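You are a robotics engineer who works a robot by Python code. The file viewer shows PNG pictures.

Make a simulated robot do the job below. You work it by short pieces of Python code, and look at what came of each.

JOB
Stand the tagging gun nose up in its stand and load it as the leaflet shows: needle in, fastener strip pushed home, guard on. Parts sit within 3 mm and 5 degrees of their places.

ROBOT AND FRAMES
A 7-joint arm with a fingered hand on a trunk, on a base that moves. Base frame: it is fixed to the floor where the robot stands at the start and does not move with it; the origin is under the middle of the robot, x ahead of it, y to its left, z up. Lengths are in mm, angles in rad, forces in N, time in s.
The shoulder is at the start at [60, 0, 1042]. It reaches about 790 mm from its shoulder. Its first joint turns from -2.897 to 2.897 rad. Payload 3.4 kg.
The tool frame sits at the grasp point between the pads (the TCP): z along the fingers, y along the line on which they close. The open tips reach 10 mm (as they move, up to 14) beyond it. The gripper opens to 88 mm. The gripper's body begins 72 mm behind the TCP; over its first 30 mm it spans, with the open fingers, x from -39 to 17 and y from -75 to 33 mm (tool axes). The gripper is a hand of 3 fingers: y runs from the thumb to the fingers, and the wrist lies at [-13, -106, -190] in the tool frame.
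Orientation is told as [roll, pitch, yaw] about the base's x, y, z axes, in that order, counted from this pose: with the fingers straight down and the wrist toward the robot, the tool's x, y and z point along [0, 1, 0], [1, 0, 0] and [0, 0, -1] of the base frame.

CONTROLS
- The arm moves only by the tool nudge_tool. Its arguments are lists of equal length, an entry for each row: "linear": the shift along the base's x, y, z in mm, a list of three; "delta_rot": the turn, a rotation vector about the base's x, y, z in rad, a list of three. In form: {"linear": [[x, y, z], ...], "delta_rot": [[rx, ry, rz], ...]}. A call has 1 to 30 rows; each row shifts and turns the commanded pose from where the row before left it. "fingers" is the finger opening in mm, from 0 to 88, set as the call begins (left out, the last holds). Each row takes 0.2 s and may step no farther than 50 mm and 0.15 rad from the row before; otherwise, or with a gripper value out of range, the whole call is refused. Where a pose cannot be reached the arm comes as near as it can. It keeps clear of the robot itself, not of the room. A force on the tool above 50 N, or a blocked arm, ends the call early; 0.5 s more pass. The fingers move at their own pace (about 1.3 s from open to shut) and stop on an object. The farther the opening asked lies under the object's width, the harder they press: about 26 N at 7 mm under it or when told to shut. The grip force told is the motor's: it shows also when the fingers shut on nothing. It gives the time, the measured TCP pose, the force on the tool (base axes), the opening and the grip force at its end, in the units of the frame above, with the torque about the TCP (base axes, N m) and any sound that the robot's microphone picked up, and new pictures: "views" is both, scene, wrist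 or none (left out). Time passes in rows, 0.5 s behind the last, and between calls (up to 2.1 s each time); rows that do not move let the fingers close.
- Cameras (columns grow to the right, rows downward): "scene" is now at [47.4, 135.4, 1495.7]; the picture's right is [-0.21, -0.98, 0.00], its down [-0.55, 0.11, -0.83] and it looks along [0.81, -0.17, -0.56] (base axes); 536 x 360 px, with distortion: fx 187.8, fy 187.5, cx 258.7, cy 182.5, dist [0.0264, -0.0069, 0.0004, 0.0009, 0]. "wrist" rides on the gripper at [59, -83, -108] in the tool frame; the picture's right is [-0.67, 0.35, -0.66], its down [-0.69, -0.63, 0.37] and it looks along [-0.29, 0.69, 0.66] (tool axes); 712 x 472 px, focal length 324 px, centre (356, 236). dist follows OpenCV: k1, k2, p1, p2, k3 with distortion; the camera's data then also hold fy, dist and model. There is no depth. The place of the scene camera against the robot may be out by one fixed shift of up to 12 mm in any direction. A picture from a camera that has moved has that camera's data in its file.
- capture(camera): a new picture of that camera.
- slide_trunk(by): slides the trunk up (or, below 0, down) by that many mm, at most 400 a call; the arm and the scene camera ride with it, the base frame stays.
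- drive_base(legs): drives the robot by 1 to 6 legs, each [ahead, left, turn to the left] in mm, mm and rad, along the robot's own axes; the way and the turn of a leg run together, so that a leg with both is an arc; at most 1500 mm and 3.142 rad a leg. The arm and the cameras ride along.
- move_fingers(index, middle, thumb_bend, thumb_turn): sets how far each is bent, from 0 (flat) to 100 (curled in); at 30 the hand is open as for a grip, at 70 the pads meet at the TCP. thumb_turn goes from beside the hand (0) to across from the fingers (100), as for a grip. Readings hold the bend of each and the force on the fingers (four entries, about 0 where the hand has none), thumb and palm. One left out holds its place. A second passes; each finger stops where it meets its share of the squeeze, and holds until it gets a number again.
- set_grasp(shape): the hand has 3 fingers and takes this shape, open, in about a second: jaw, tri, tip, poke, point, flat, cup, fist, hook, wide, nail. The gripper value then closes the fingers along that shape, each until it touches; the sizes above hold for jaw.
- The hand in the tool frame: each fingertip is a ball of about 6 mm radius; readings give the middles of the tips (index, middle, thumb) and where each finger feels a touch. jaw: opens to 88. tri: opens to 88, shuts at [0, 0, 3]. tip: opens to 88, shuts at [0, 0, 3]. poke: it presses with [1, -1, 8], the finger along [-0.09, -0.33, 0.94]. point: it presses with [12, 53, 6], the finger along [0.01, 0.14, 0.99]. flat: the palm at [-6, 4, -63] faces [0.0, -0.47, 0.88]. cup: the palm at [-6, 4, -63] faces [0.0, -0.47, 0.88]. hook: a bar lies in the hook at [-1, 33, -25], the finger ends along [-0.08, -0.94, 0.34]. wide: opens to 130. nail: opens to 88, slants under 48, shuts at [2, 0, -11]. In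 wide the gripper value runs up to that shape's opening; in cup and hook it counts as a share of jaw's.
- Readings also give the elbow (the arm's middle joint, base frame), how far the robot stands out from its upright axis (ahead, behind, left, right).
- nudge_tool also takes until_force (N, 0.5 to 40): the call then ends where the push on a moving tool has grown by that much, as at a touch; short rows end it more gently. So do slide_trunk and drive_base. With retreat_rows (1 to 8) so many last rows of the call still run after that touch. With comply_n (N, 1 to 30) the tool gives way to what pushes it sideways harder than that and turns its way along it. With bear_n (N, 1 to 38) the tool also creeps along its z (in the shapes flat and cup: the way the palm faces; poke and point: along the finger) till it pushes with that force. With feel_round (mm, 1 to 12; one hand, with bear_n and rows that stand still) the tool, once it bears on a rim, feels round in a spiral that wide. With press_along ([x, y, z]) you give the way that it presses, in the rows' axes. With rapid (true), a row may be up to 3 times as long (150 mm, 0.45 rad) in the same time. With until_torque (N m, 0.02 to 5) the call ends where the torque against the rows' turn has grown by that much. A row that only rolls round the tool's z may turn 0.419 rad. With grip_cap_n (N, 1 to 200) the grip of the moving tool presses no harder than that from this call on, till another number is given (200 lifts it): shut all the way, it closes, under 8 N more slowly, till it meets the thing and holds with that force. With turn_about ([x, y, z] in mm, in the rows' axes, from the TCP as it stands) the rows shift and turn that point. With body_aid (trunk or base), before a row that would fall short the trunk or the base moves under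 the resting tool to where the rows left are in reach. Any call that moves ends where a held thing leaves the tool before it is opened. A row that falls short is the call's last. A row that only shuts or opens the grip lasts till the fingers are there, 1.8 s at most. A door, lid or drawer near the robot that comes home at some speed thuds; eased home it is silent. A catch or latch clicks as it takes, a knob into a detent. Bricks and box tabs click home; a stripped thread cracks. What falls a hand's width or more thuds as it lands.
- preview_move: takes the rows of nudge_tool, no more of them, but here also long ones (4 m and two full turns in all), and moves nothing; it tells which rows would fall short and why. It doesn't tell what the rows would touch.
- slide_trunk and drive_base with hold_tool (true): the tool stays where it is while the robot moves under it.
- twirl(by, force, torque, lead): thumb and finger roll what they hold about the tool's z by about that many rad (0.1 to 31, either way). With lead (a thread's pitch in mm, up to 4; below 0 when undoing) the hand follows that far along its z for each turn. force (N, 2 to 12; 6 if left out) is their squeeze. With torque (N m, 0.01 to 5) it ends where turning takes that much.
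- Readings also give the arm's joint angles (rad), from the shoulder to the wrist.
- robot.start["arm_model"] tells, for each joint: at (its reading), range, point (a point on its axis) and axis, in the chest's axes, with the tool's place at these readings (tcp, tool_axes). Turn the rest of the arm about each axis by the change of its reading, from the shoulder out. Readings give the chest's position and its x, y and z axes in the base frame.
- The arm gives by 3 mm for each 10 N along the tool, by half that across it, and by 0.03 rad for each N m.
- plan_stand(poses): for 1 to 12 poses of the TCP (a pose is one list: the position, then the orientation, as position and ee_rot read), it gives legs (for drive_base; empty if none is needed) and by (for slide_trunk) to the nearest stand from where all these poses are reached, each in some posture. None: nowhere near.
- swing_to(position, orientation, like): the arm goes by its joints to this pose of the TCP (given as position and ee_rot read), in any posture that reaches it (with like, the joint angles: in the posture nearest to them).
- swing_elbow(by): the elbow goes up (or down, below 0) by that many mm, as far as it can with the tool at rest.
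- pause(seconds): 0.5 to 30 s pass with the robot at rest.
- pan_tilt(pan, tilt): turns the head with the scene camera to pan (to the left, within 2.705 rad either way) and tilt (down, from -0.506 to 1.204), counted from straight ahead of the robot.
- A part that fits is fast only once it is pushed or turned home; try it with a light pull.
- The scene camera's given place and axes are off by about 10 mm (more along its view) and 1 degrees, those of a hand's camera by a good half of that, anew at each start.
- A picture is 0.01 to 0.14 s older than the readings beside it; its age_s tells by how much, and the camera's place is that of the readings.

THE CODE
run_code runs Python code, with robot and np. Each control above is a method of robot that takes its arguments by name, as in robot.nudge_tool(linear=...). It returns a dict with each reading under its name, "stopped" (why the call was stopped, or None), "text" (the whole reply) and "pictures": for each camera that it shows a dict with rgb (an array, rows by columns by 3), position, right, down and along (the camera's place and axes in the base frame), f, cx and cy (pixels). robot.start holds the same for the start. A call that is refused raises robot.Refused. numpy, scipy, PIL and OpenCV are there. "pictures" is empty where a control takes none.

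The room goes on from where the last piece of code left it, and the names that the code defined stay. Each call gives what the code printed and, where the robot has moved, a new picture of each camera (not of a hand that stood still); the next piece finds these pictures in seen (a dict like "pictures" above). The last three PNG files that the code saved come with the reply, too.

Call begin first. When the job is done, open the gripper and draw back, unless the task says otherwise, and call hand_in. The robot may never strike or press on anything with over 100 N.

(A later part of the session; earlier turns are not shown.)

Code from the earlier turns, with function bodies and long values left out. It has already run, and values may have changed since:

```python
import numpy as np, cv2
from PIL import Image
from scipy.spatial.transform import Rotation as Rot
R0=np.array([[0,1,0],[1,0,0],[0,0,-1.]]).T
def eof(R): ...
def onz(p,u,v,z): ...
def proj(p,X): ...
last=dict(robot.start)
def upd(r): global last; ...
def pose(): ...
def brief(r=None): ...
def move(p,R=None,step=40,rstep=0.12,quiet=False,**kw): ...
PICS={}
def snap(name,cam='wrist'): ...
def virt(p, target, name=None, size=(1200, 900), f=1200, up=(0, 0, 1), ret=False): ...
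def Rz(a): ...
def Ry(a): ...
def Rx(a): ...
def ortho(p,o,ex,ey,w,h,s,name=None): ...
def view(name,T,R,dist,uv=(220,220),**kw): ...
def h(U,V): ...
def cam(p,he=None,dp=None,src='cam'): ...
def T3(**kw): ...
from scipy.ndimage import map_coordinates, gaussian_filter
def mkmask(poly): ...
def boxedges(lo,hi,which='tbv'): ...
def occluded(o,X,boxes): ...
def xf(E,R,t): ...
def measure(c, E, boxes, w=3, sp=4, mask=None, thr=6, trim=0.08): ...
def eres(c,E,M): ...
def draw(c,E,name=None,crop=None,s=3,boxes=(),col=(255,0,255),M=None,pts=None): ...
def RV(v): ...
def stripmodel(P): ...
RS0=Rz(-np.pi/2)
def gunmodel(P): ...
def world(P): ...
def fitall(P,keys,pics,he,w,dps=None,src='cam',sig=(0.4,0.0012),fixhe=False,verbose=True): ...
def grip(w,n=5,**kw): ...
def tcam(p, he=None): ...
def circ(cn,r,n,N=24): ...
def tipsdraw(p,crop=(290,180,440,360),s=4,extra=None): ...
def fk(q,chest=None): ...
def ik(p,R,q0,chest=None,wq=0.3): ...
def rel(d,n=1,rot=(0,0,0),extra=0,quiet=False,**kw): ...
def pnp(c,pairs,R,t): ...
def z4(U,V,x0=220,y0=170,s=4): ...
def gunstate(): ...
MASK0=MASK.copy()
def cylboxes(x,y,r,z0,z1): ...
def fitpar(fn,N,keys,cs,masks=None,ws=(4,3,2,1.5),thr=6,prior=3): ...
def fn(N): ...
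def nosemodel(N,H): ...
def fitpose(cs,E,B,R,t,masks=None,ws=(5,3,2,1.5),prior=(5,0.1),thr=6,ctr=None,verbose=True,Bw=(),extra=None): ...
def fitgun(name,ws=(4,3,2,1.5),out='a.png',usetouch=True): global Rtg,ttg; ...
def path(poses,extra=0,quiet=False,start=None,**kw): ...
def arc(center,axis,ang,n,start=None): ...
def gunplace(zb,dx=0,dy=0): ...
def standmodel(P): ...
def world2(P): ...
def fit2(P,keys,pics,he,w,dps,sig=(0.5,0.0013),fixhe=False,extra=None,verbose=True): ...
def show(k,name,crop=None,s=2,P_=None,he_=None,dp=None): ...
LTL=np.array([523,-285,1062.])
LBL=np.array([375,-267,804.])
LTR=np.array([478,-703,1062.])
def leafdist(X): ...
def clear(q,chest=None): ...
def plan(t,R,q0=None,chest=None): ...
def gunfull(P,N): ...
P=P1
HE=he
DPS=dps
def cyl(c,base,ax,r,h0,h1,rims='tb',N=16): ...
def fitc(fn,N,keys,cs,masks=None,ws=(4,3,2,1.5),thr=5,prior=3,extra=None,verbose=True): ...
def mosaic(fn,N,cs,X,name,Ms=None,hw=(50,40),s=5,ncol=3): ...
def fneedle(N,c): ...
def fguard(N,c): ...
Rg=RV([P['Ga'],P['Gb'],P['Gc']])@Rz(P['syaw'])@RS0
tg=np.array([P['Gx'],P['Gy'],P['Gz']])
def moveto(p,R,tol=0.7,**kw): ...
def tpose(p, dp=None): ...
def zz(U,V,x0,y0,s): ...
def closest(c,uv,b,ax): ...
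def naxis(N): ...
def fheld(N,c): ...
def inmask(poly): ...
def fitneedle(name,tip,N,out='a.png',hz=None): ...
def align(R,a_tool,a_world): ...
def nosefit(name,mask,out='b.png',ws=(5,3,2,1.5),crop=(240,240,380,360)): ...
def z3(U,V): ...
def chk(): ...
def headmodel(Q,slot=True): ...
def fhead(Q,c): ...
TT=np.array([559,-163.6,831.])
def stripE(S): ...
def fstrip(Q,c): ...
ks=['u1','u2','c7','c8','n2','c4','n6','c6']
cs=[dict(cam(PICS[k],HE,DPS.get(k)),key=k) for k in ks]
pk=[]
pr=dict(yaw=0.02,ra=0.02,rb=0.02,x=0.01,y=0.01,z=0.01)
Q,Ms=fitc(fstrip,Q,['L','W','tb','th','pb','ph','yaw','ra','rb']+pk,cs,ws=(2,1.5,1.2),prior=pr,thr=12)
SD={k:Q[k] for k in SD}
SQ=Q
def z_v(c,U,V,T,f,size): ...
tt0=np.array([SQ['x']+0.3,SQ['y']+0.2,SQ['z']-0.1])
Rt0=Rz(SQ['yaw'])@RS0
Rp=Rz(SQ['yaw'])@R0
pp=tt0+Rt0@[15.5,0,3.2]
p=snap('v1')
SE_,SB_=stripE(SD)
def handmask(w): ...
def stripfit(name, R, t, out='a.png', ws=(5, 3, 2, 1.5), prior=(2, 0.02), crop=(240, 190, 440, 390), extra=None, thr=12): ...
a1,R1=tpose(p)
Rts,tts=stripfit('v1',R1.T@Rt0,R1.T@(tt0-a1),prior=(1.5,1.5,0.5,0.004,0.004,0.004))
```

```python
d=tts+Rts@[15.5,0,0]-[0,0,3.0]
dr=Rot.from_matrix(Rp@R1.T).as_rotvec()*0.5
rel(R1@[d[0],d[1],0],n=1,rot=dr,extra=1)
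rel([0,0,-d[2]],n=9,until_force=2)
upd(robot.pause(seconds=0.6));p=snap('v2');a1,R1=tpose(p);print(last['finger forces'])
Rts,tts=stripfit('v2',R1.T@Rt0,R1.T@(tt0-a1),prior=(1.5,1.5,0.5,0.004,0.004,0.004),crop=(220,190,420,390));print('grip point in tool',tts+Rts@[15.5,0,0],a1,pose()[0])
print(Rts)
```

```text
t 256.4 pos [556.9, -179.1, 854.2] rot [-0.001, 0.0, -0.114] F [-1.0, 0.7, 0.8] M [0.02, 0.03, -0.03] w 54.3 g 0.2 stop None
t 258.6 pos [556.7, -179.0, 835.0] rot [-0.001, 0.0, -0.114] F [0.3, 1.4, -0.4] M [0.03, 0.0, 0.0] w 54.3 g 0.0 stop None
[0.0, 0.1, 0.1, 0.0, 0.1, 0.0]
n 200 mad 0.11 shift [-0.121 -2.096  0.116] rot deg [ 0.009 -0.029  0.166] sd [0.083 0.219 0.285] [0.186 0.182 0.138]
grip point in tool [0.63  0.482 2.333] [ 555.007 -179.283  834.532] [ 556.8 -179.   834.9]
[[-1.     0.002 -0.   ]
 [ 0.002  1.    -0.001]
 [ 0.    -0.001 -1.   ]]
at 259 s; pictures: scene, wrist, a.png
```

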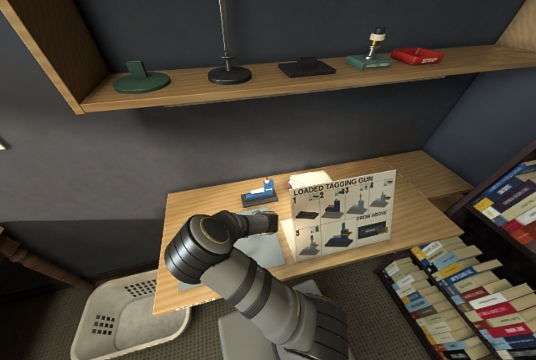

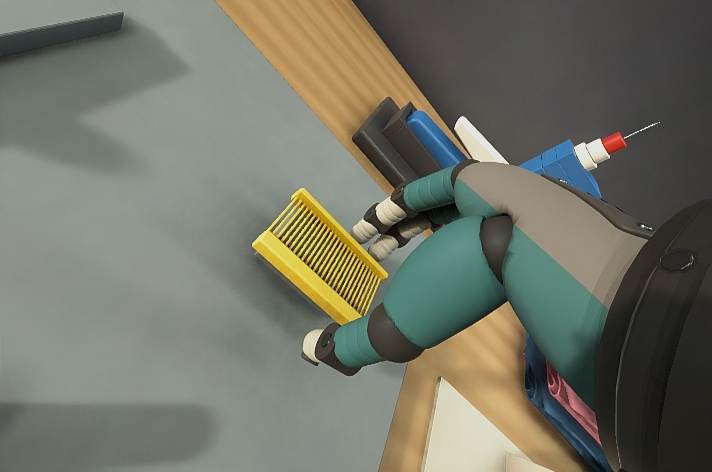

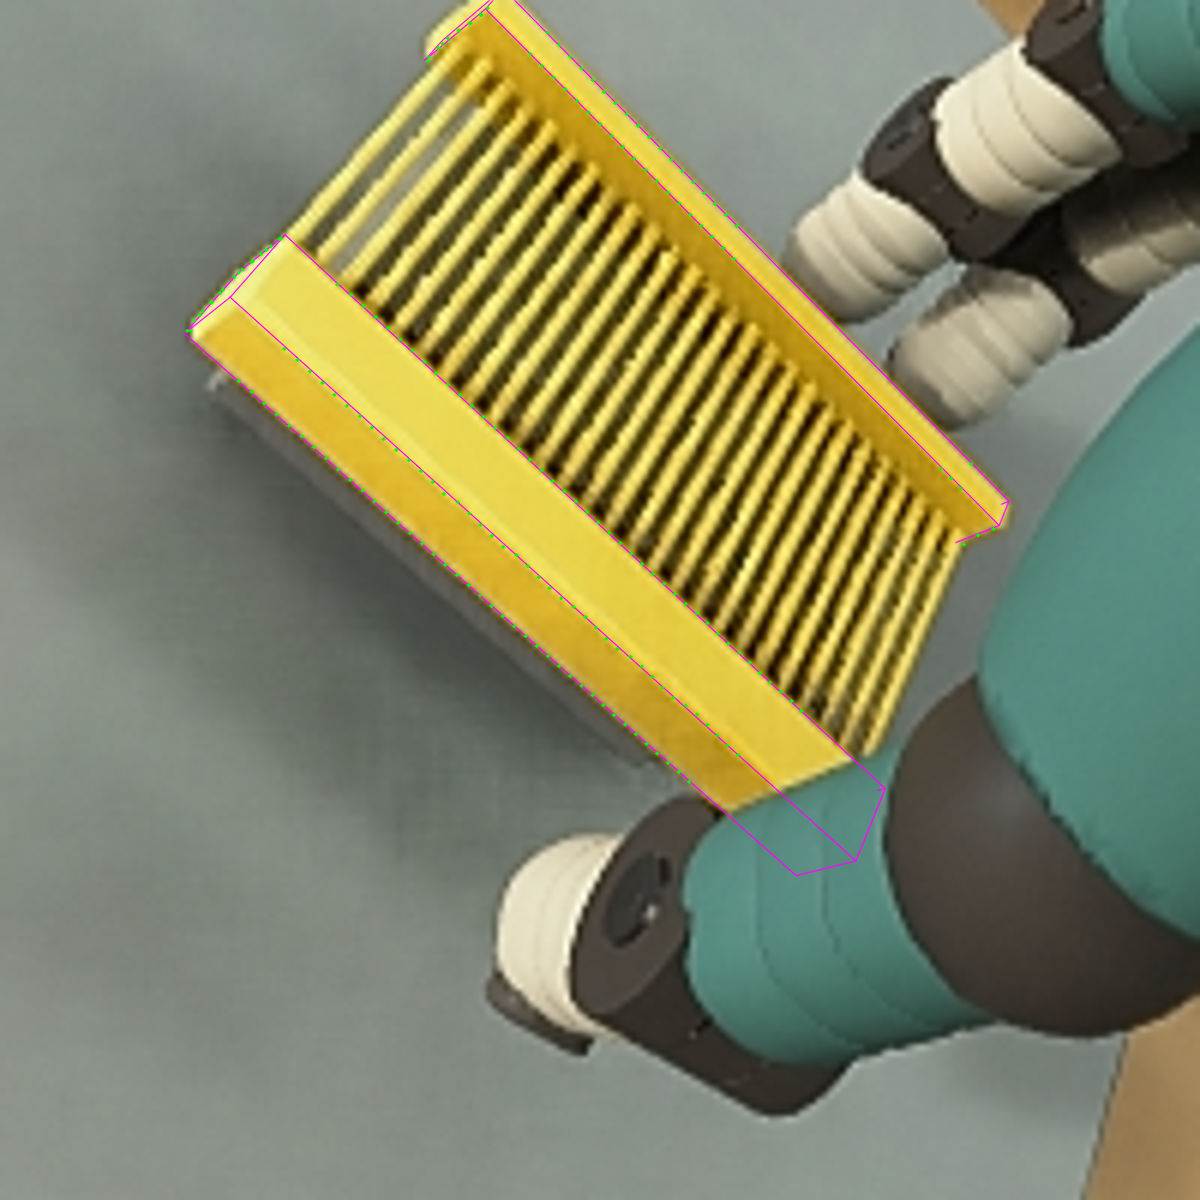

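```python
rel([0.3,0,0.5],extra=2)
r=grip(44,3)
r=grip(20,8,grip_cap_n=10);brief();print(last['finger forces'],last['fingertips'],last.get('touch'),last.get('mean force'))
p=snap('v3');a1,R1=tpose(p)
Rts,tts=stripfit('v3',Rts,tts+[0,0,0.5],prior=(1.5,1.5,1,0.03,0.03,0.03),crop=(220,170,420,370));print('grip point in tool',tts+Rts@[15.5,0,0]);print(Rts)
```

```text
t 259.9 pos [556.8, -179.0, 834.9] rot [-0.001, 0.0, -0.114] F [0.4, -0.6, -1.0] M [0.02, 0.04, 0.0] w 54.3 g 0.1 stop None
t 263.3 pos [557.0, -179.0, 835.1] rot [-0.001, 0.0, -0.114] F [1.3, 0.1, 0.8] M [0.02, 0.03, -0.05] w 32.7 g 9.8 stop None
[4.5, 5.3, 0.0, 0.1, 8.8, 0.0] [[6.7, 23.7, 3.2], [-6.9, 22.4, 3.2], [0.2, -23.5, 2.0]] [[6.8, 19.0, 3.6], [-7.3, 18.6, 2.8], [0.7, -18.0, 1.8]] [1.11, -0.15, 0.38]
n 183 mad 0.17 shift [ 0.825  0.399 -0.318] rot deg [ 0.269  0.404 -0.062] sd [0.103 0.404 0.49 ] [0.396 0.416 0.258]
grip point in tool [1.456 0.882 2.519]
[[-1.     0.003 -0.007]
 [ 0.003  1.     0.004]
 [ 0.007  0.004 -1.   ]]
at 263 s; pictures: scene, wrist, a.png
```

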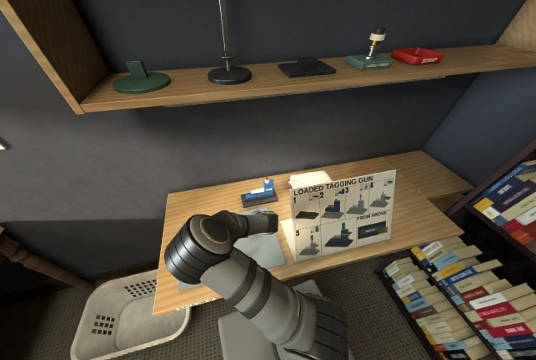

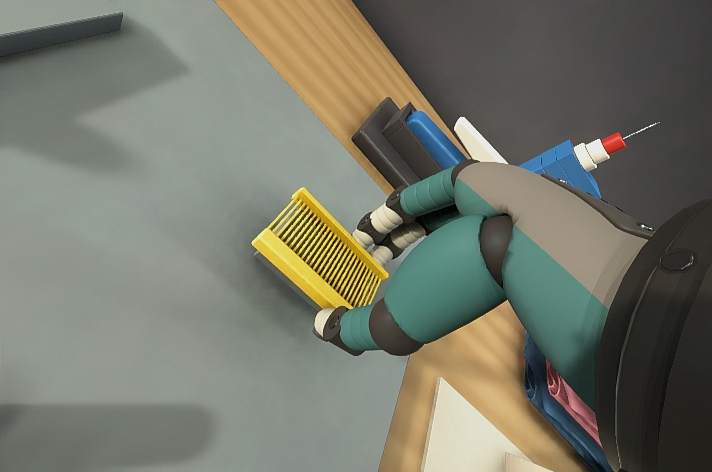

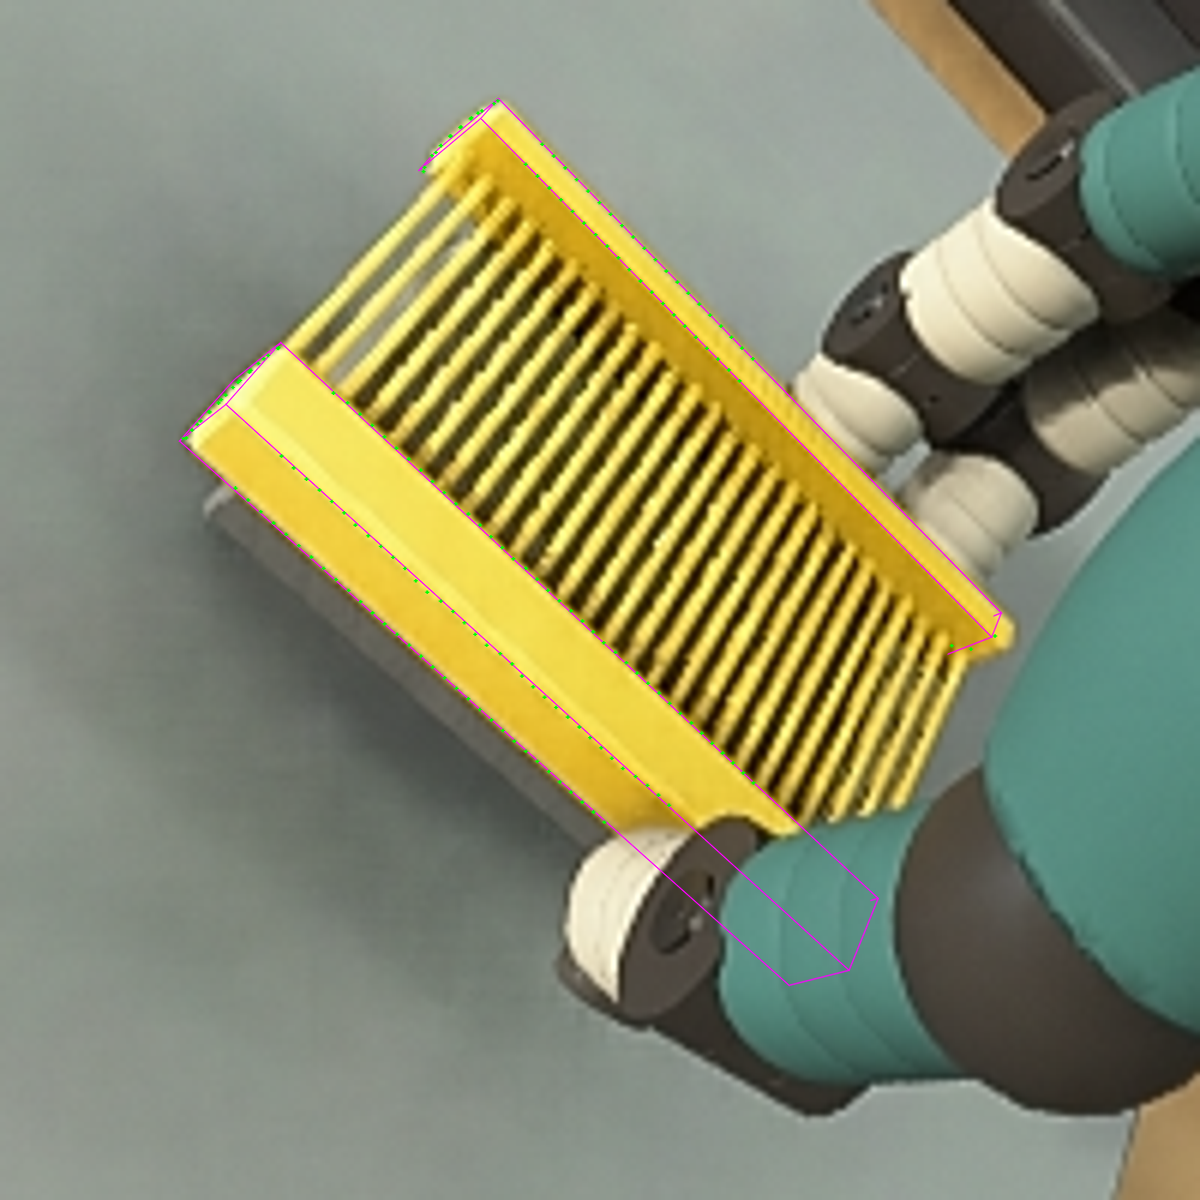

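```python
L2=SD['L']/2;W2=SD['W']/2
SE_=np.array([e for e in stripE(SD)[0] if not(abs(e[0][0]+L2)<1e-6 and abs(e[1][0]+L2)<1e-6 and e[0][1]>0)])
def touchcon(name):
    def ex(R,t):
        tips=np.array(PICS[name]['read']['fingertips']);g=(tips-t)@R
        return [((g[0,1]+g[1,1])/2+g[2,1]+0.4)/2/0.35]
    return ex
Rts,tts=stripfit('v3',Rts,tts-[0.7,0,0],ws=(3,2,1.5),prior=(1.5,1.5,0.4,0.005,0.005,0.02),crop=(220,170,420,370),out='b.png');print('grip point in tool',tts+Rts@[15.5,0,0]);print(Rts)
R3,t3=Rts.copy(),tts.copy()
rel([0,0,10],n=5);rel([5,0,30],n=6,extra=3);print(last['finger forces'],last['fingertips'],last.get('touch'))
p=snap('v4')
Rts,tts=stripfit('v4',Rts,tts,ws=(4,3,2,1.5),prior=(1.5,1.5,1,0.05,0.05,0.03),crop=(220,170,420,370));print('grip point in tool',tts+Rts@[15.5,0,0]);print(Rts)
```

```text
n 162 mad 0.14 shift [ 0.51  -0.062 -0.008] rot deg [ 0.008 -0.112  0.217] sd [0.132 0.239 0.289] [0.216 0.267 0.273]
grip point in tool [1.266 0.818 2.51 ]
[[-1.    -0.    -0.005]
 [-0.001  1.     0.004]
 [ 0.005  0.004 -1.   ]]
t 264.8 pos [555.1, -179.1, 843.3] rot [-0.003, 0.0, -0.112] F [0.0, -0.2, 0.5] M [0.02, -0.04, 0.01] w 33.0 g 9.5 stop None
t 266.7 pos [562.1, -177.3, 875.7] rot [-0.003, 0.0, -0.114] F [0.3, 0.6, 0.4] M [0.04, -0.02, 0.0] w 33.0 g 10.0 stop None
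[5.0, 3.5, 0.1, 0.0, 8.5, 0.1] [[6.7, 23.7, 3.2], [-8.2, 21.5, 3.0], [0.1, -22.4, 1.7]] [[7.2, 19.0, 3.4], [-8.3, 19.6, 2.4], [0.4, -17.8, 2.1]]
n 161 mad 0.08 shift [-0.541  0.179 -0.201] rot deg [-0.32  -2.14   1.499] sd [0.169 0.399 0.496] [0.424 0.741 0.508]
grip point in tool [0.725 0.983 2.291]
[[-0.999 -0.027  0.032]
 [-0.027  1.    -0.001]
 [-0.032 -0.002 -0.999]]
at 267 s; pictures: scene, wrist, b.png, a.png
```

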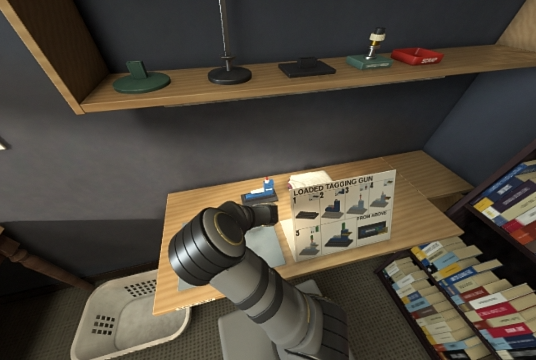

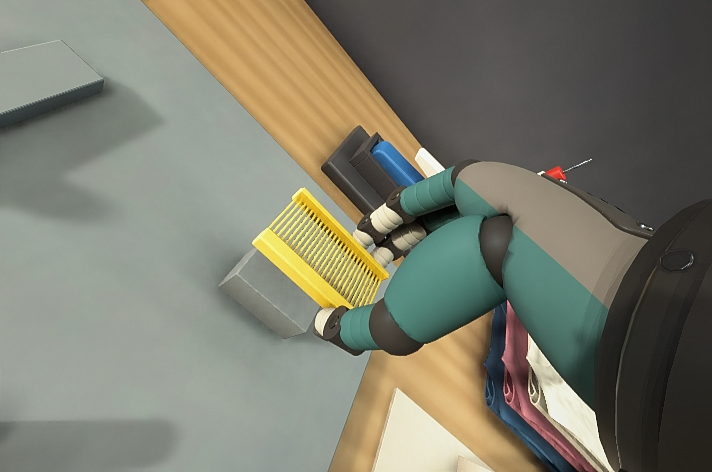

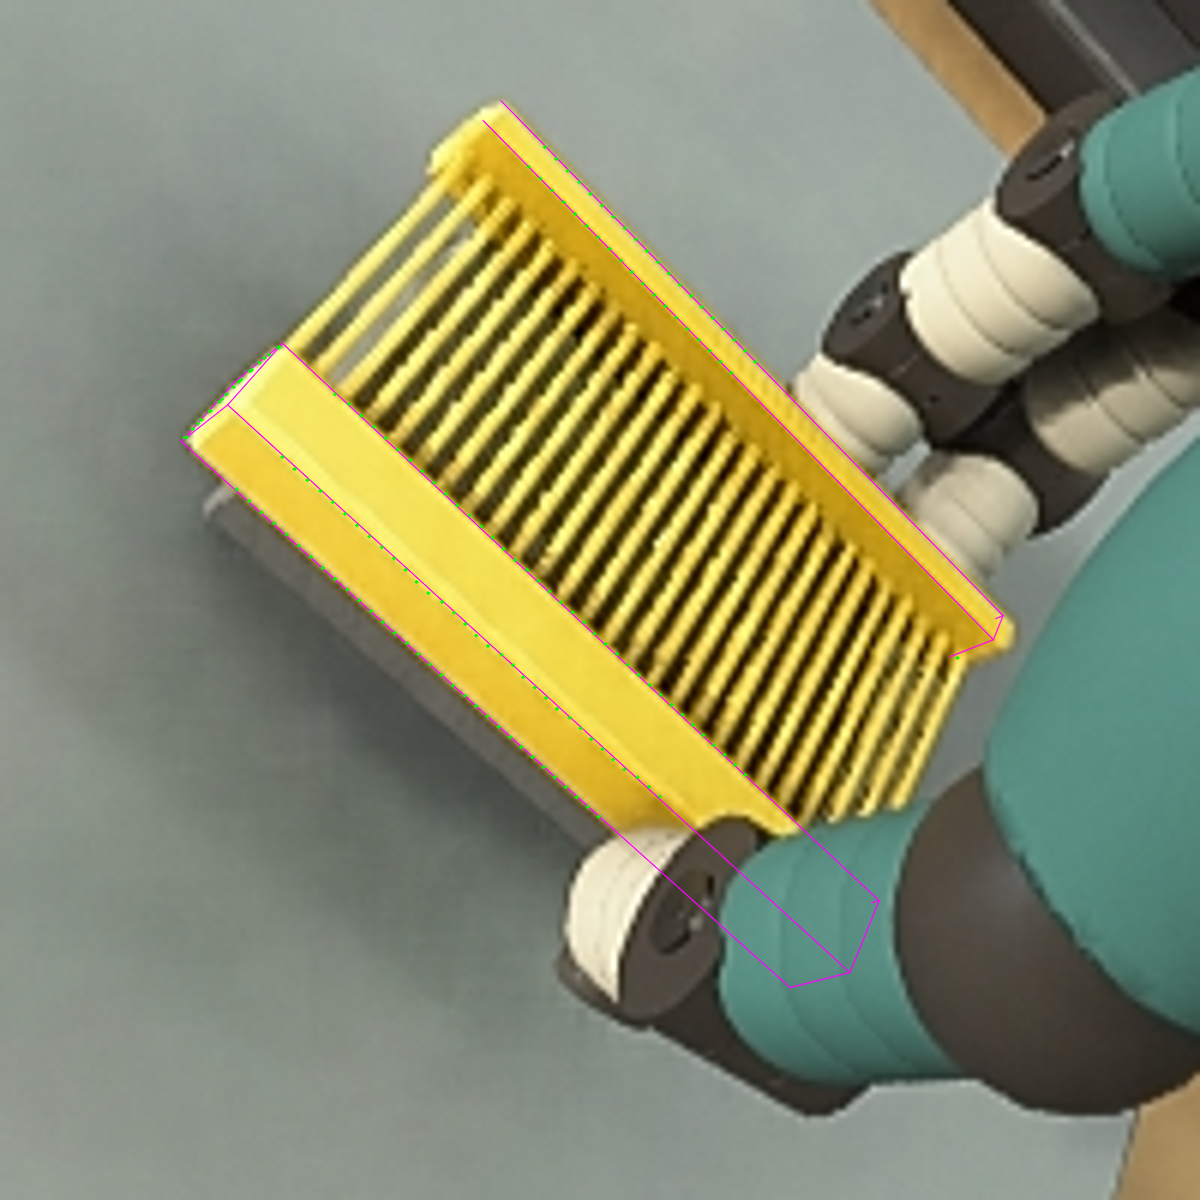

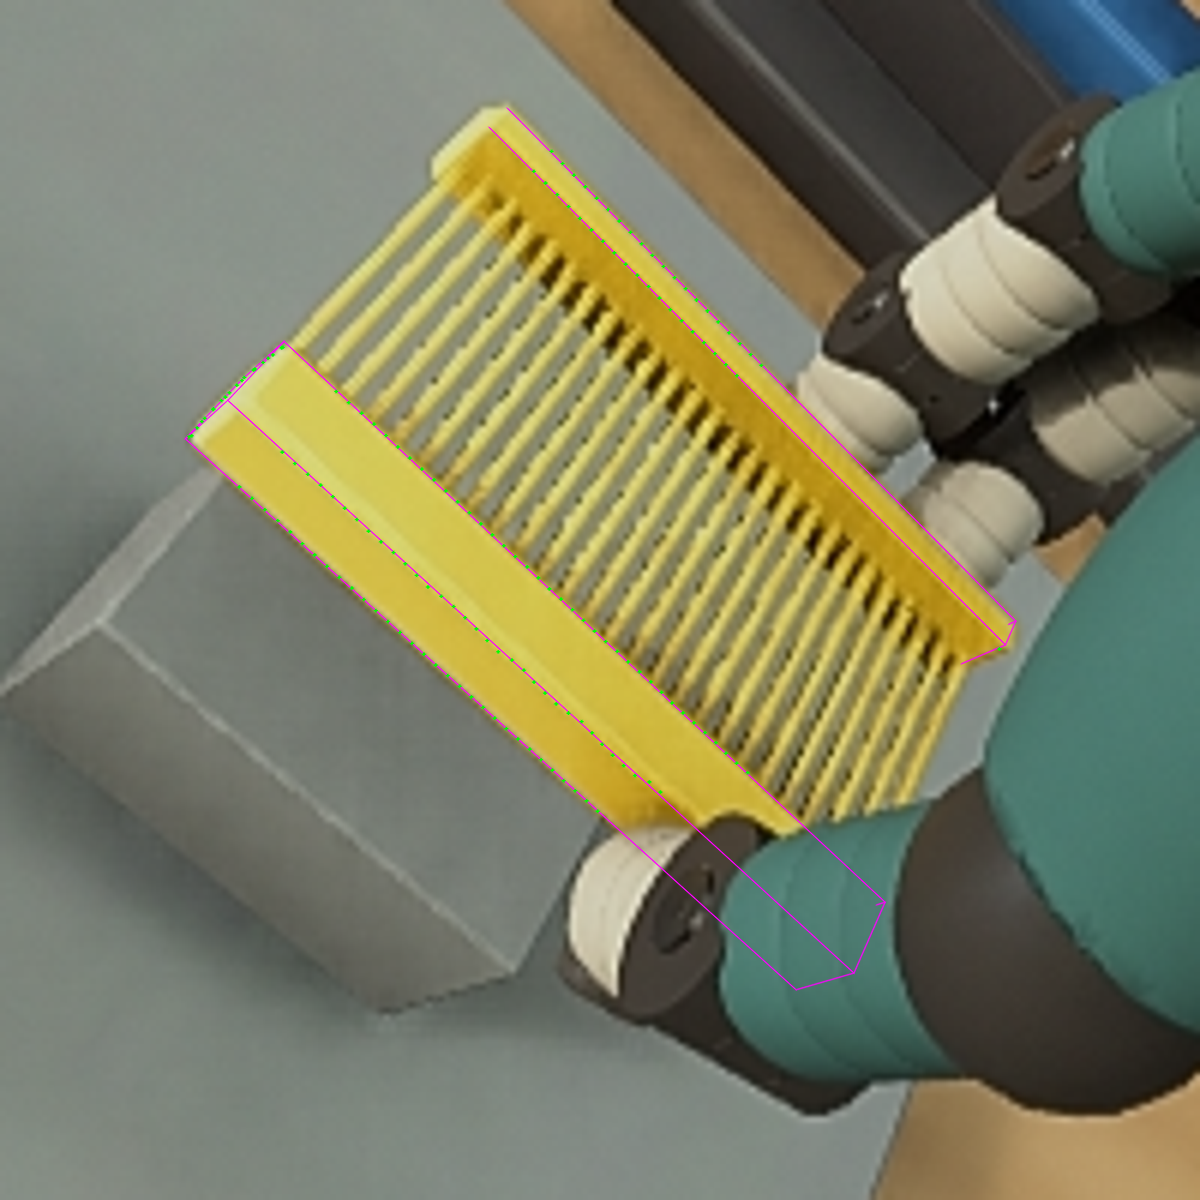

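```python
def yel(rgb):
    f=rgb.astype(np.float32);return (f[...,0]+f[...,1])/2-f[...,2]
ims=[]
for k,(R,t) in(('v3',(R3,t3)),('v4',(Rts,tts))):
    c=tcam(PICS[k]);ims.append(ortho(c,t+R@[-36,22,0],R[:,0],-R[:,1],72,44,18))
Image.fromarray(np.vstack(ims)).save('a.png')
for k in('u1','u2','v1','v2'):
    pass
c=cs[0];R=Rt0;t=np.array([SQ['x']+SQ['u1x'],SQ['y']+SQ['u1y'],SQ['z']+SQ['u1z']])
im=ortho(c,t+R@[-36,22,0],R[:,0],-R[:,1],72,44,18)
c=cs[1];t=np.array([SQ['x']+SQ['u2x'],SQ['y']+SQ['u2y'],SQ['z']+SQ['u2z']])
im2=ortho(c,t+R@[-36,22,0],R[:,0],-R[:,1],72,44,18)
Image.fromarray(np.vstack([im,im2])).save('b.png')
from scipy.signal import find_peaks
for im_ in ims+[im,im2]:
    pr=im_[int(18*14):int(18*28)].astype(float)[...,:2].mean((0,2));pk_,_=find_peaks(pr,prominence=8,distance=25);x=pk_/18-36;x=x[np.abs(x)<31];print(len(x),x.round(2))
```

```text
25 [-29.89 -27.44 -25.   -22.5  -20.11 -17.67 -15.22 -12.78 -10.33  -7.94  -5.44  -3.06  -0.56   1.89   4.33   6.78   9.22  11.72  14.17  16.61  19.11
  21.61  24.    26.44  28.94]
26 [-30.22 -27.72 -25.28 -22.78 -20.33 -17.89 -15.5  -13.   -10.61  -8.17  -5.72  -3.33  -0.83   1.56   4.     6.44   8.83  11.22  13.67  16.11  18.56
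  21.    23.39  25.78  28.17  30.5 ]
26 [-29.89 -27.22 -24.83 -22.39 -20.   -17.56 -15.11 -12.72 -10.28  -7.89  -5.44  -3.06  -0.61   1.78   4.11   6.56   8.94  11.33  13.78  16.17  18.56
  21.    23.44  25.89  28.22  30.78]
26 [-30.11 -27.61 -25.22 -22.67 -20.22 -17.78 -15.33 -12.94 -10.5   -8.11  -5.67  -3.28  -0.83   1.44   3.94   6.44   8.89  11.28  13.72  16.11  18.39
  20.72  23.    25.5   27.89  30.44]
at 267 s; pictures: a.png, b.png
```

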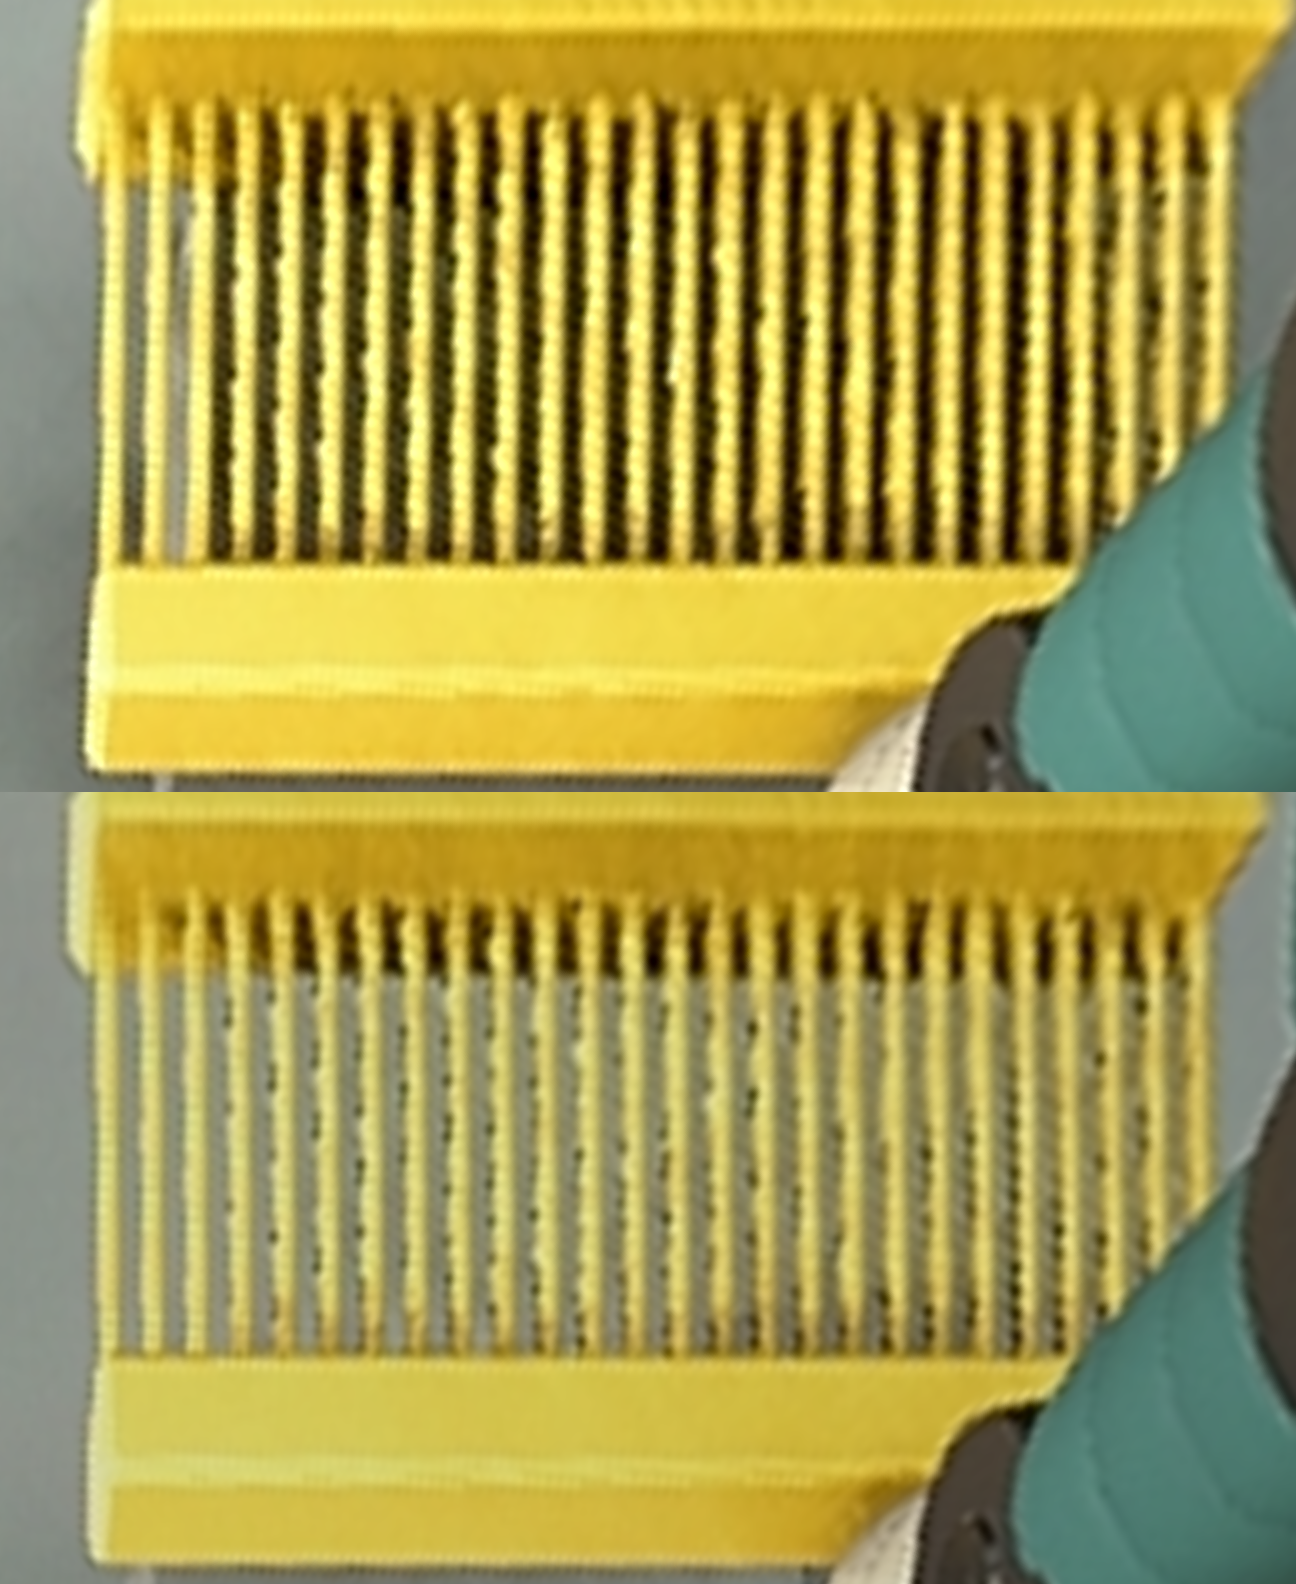

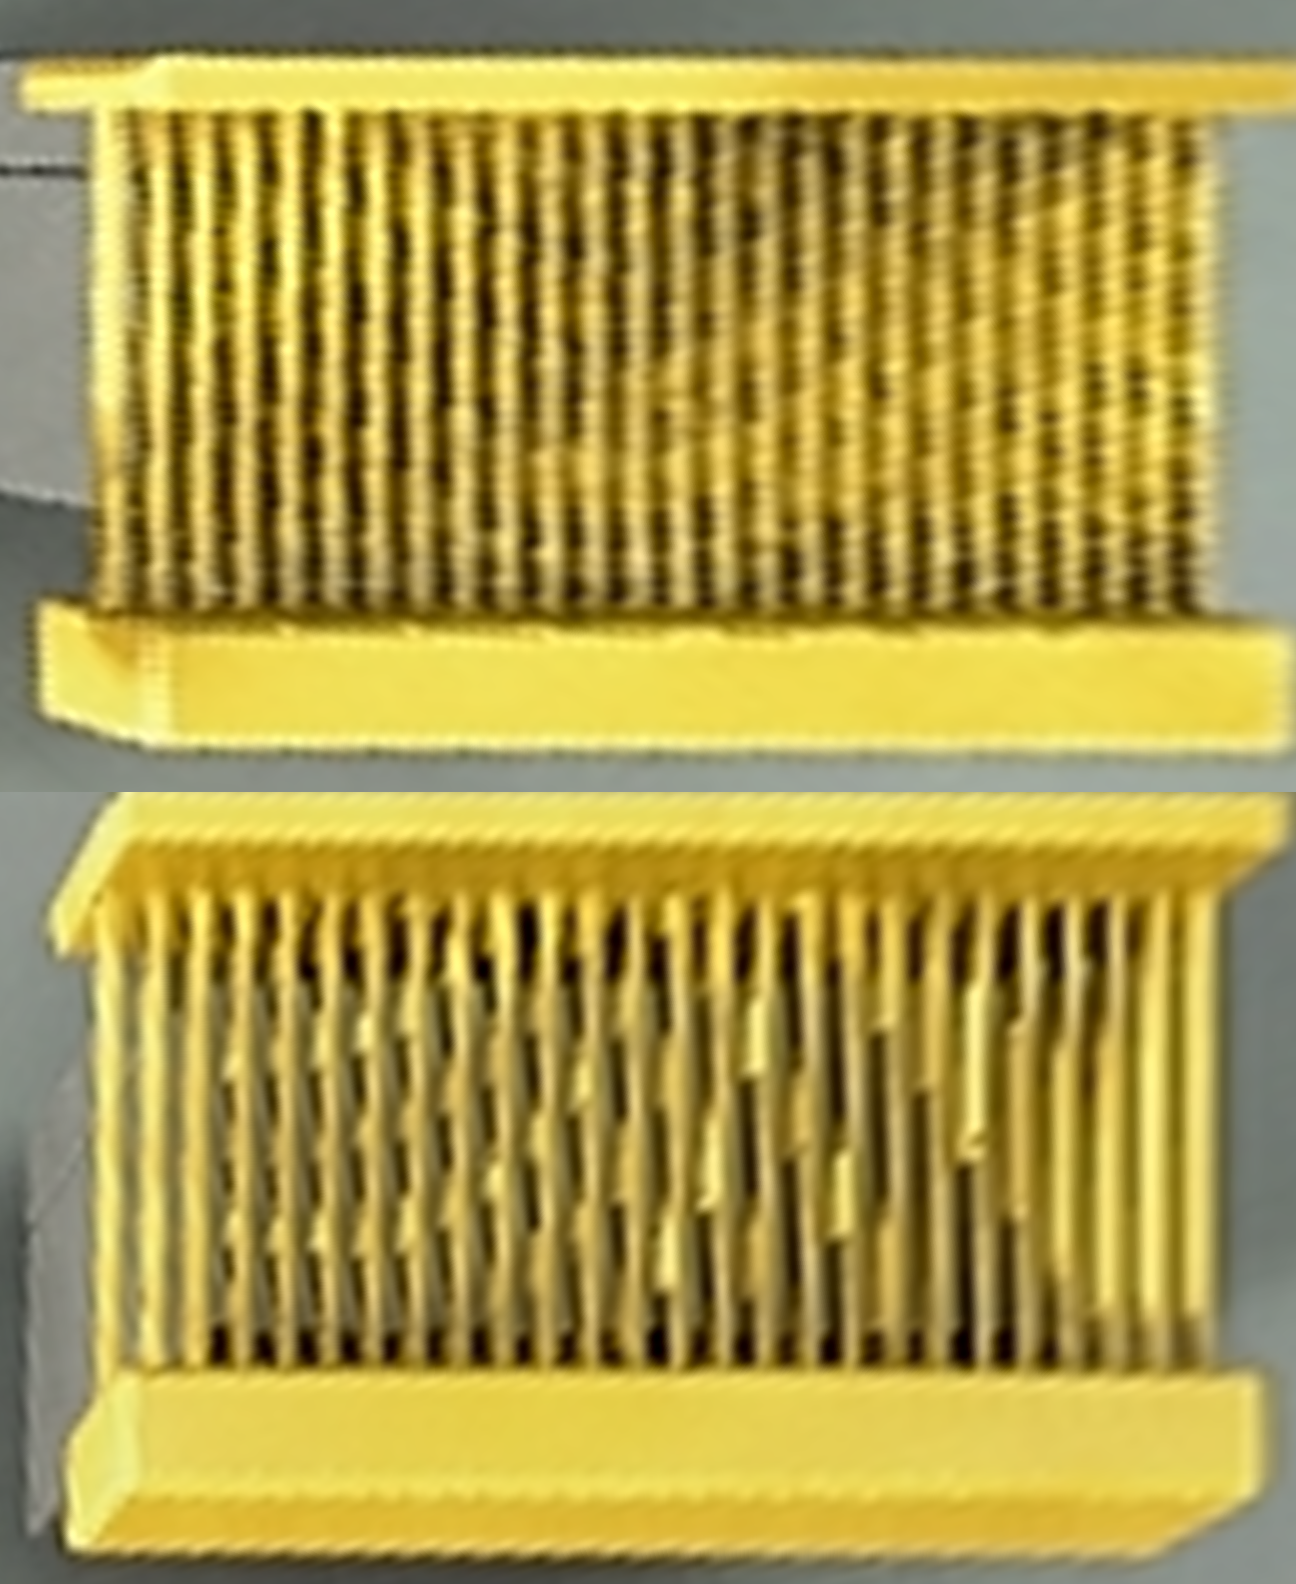

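```python
PITCH=2.423;FX0=-30.15
def filobs(c,R,t,mask,ys=(-5,-1.5,2,5.5,9),chan=yel):
    img=chan(c['rgb']);obs=[]
    for y in ys:
        for k0 in range(1,23,3):
            xs=FX0+PITCH*(k0-0.5+np.arange(48)/16.0+1/32);yy=y+np.linspace(-1.5,1.5,7)
            X=np.stack(np.broadcast_arrays(xs[None,:],yy[:,None],0.0),-1).reshape(-1,3)@R.T+t
            px=proj(c,X)
            if px.min()<2 or (mask[px[:,1].astype(int),px[:,0].astype(int)]==0).any(): continue
            v=map_coordinates(img,[px[:,1],px[:,0]],order=3,prefilter=False).reshape(7,48).mean(0)
            A=np.stack([np.ones(48),xs-xs.mean(),np.cos(2*np.pi*(xs-FX0)/PITCH),np.sin(2*np.pi*(xs-FX0)/PITCH)],1)
            co=np.linalg.lstsq(A,v,rcond=None)[0];amp=np.hypot(co[2],co[3]);d=np.arctan2(co[3],co[2])/2/np.pi*PITCH
            if amp<3: continue
            xm=FX0+PITCH*(k0+1);obs.append((xm,*proj(c,np.array([xm+d,y,0])@R.T+t)[0]))
    return np.array(obs)
def filres(c,R,t,obs):
    D=c['along']+((obs[:,1]-c['cx'])/c['f'])[:,None]*c['right']+((obs[:,2]-c['cy'])/c['f'])[:,None]*c['down']
    o=(c['position']-t)@R;D=D@R;x=o[0]-D[:,0]*o[2]/D[:,2]
    return x-obs[:,0]
def stripfit2(name,R,t,out='a.png',prior=(1.5,1.5,1,0.05,0.05,0.03),first=(4,3),extram=None,crop=(220,170,420,370),tc=True,gp=None):
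    p=PICS[name];c=tcam(p);m=handmask(p['read']['fingertips'])
    if extram is not None: m=m&extram
    Ri,ti=R,t
    if first: R,t,_=fitpose([c],SE_,SB_,R,t,[m],ws=first,prior=prior,thr=12,ctr=(15,0,0),verbose=False)
    for it in range(2):
        obs=filobs(c,R,t,m)
        def ex(R_,t_):
            r=filres(c,R_,t_,obs);mu=np.median(r);r=r-mu;s2=0.06**2
            e=list(np.sign(r)*np.sqrt(s2*np.log1p(r*r/s2))/0.08)+[mu/0.3]
            if gp is not None: e+=list((t_+R_@[15.5,0,0]-gp)/[1,0.35,0.35])
            return e
        R,t,Ms=fitpose([c],SE_,SB_,R,t,[m],ws=(2,1.5),prior=prior,thr=12,ctr=(15,0,0),extra=ex,verbose=it==1)
    r=filres(c,R,t,obs)
    print(name,'fil n',len(r),'sd %.3f'%np.std(r),'grip',t+R@[15.5,0,0],'lead',t+R@[-31,17.25,0],'rot deg',Rot.from_matrix(R@np.diag([-1,1,-1])).as_rotvec()*57.3)
    if out: draw(c,xf(SE_,R,t),out,crop,6,[(R,t,lo,hi) for lo,hi in SB_],M=Ms[0])
    return R,t
for k in('v1','v2','v3'):
    a1,R1=tpose(PICS[k]);Rk=R1.T@Rt0;print('expected rot',Rot.from_matrix(Rk@np.diag([-1,1,-1])).as_rotvec()*57.3)
    tk={'v1':np.array([-1.86,-2.4,21.9]),'v2':np.array([0.63,0.48,2.33]),'v3':np.array([1.0,0.8,2.5])}[k]-Rk@[15.5,0,0]
    stripfit2(k,Rk,tk,None)
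Rts,tts=stripfit2('v4',Rts,tts)
```

```text
expected rot [-0.026 -0.483 -0.337]
n 197 mad 0.09 shift [0.01  0.003 0.003] rot deg [-0.01   0.023 -0.014] sd [0.115 0.128 0.146] [0.225 0.22  0.125]
v1 fil n 38 sd 0.023 grip [-1.875 -2.011 22.536] lead [44.713 14.999 22.487] rot deg [-0.225 -0.022 -0.295]
expected rot [-0.057  0.039 -0.293]
n 188 mad 0.11 shift [-0.     0.006  0.004] rot deg [-0.005  0.002 -0.008] sd [0.1   0.14  0.119] [0.235 0.17  0.129]
v2 fil n 38 sd 0.019 grip [0.646 0.733 2.679] lead [47.202 17.83   2.486] rot deg [-0.2    0.164 -0.189]
expected rot [-0.028  0.042 -0.289]
n 164 mad 0.11 shift [-0.     0.002  0.005] rot deg [ 0.     0.015 -0.007] sd [0.096 0.17  0.136] [0.267 0.271 0.148]
v3 fil n 30 sd 0.020 grip [0.966 0.567 2.155] lead [47.16  18.603  2.928] rot deg [ 0.073 -0.928  0.972]
n 161 mad 0.09 shift [0.002 0.003 0.007] rot deg [ 0.001  0.023 -0.011] sd [0.095 0.15  0.094] [0.236 0.294 0.163]
v4 fil n 29 sd 0.017 grip [0.777 0.895 2.215] lead [46.887 19.127  3.376] rot deg [ 0.107 -1.396  1.216]
at 267 s; pictures: a.png
```

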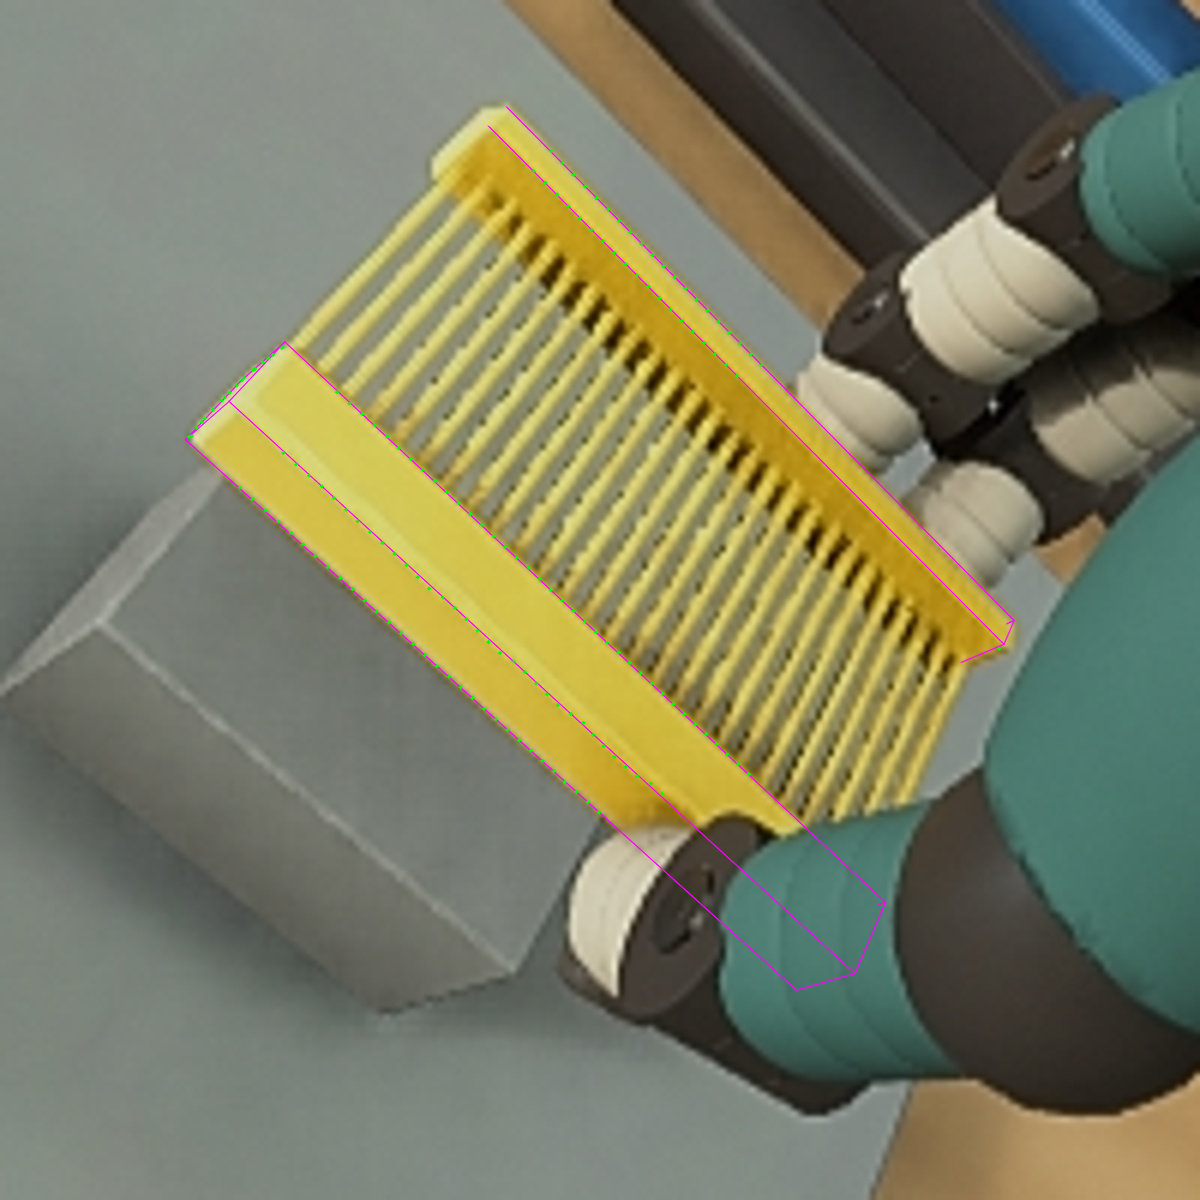

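```python
LEAD=np.array([-31,SD['W']/2-SD['tb']/2,0]);MOUTH=np.array([0,-3.28,86.25])
Rgn=Rz(P['syaw'])@RS0
def strip_pose(xg,dy=0,dz=0,Rgun=None,mouth=None):
    Rgun=Rgn if Rgun is None else Rgun
    m=(tg+Rg@MOUTH if mouth is None else mouth)+Rgun@[xg,dy,dz]
    R=Rgun@Rts.T;return m-R@(tts+Rts@LEAD),R
pt,Rt=strip_pose(10);print(pt,eof(Rt))
move([590,-180,1000],Rt,step=20);chk()
move([pt[0]-5,pt[1],1000],Rt,step=20);chk()
r=upd(robot.swing_elbow(by=100));brief();chk()
q=plan(pt,Rt)
```

```text
[ 687.093 -367.574  902.795] [ 0.024 -0.002 -0.082]
t 268.7 pos [589.2, -183.0, 1000.3] rot [0.03, -0.003, -0.079] F [-0.2, -0.3, -0.2] M [0.02, 0.03, 0.0] w 32.4 g 10.0 stop None
q [-1.154, 0.48, -1.414, 2.147, -1.89, -0.522, 2.133] elbow [241.7, -57.1, 1335.8] clear (np.float64(163.0), np.float64(105.0), np.float64(174.0))
t 271.6 pos [681.3, -365.0, 998.8] rot [0.022, 0.003, -0.078] F [-0.2, 1.2, -0.8] M [0.0, -0.01, 0.01] w 32.4 g 10.3 stop None
q [-0.194, 0.883, -1.047, 1.436, -1.749, -0.925, 2.007] elbow [374.7, -145.2, 1259.6] clear (np.float64(140.0), np.float64(126.0), np.float64(96.0))
t 273.0 pos [683.1, -366.6, 1000.0] rot [0.021, 0.002, -0.078] F [0.4, 0.1, -1.1] M [0.02, -0.02, 0.0] w 32.4 g 9.5 stop None
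q [0.134, 0.661, -0.492, 1.435, -2.211, -0.677, 2.154] elbow [340.0, -200.0, 1295.1] clear (np.float64(142.0), np.float64(127.0), np.float64(96.0))
t [ 687. -368.  903.] q [ 0.253  0.829 -0.325  1.457 -2.011 -0.497  1.903] err 0.0 elbow [ 366. -220. 1258.] wrist [ 580. -376. 1092.] leaflet clearance (np.float64(63.0), np.float64(73.0), np.float64(101.0))
at 273 s; pictures: scene, wrist
```

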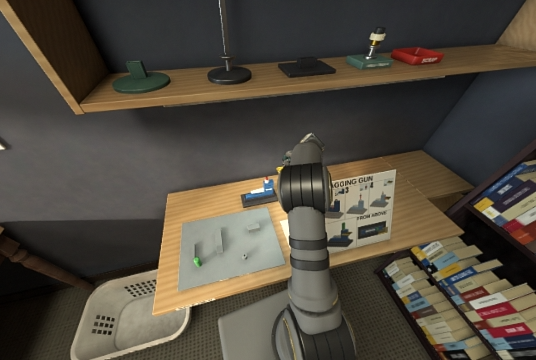

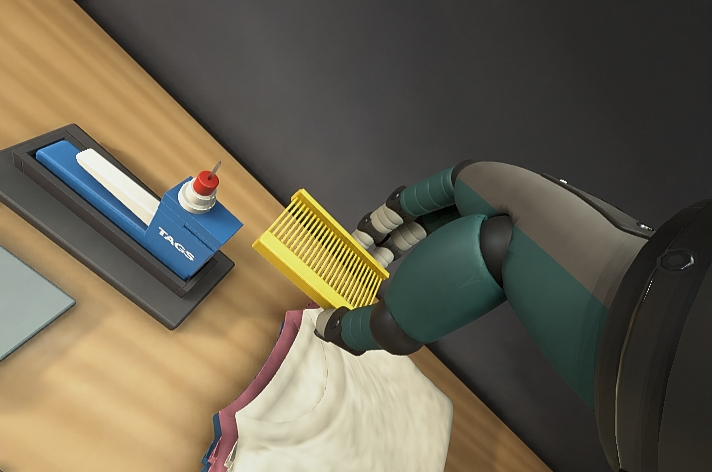

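```python
p=PICS['sc1'];q=np.array(p['read']['joint angles']);t_,R_,pts=fk(q,p['read']['chest position'])
u=(pts[3]-pts[5])/np.linalg.norm(pts[3]-pts[5]);u2=(pts[4]-pts[5])/np.linalg.norm(pts[4]-pts[5])
Ec=np.concatenate([circ(pts[5]+u2*s,35,pts[5]+u2*s-p['position']) for s in(0,60,120)]+[np.array([[pts[5],pts[4]]]),np.array([[LTL,LTR],[LTL,LBL]])])
_=draw(p,Ec,'a.png',(200,120,340,230),9)
upd(robot.pause(seconds=0.5));p=snap('w1')
Rts,tts=stripfit2('w1',Rts,tts,out='b.png')
```

```text
n 157 mad 0.10 shift [ 0.005  0.002 -0.002] rot deg [-0.005  0.011 -0.014] sd [0.106 0.176 0.119] [0.263 0.305 0.178]
w1 fil n 28 sd 0.028 grip [0.5   0.588 2.042] lead [47.105 17.541  2.651] rot deg [ 0.215 -0.67  -0.364]
at 274 s; pictures: scene, wrist, a.png, b.png
```

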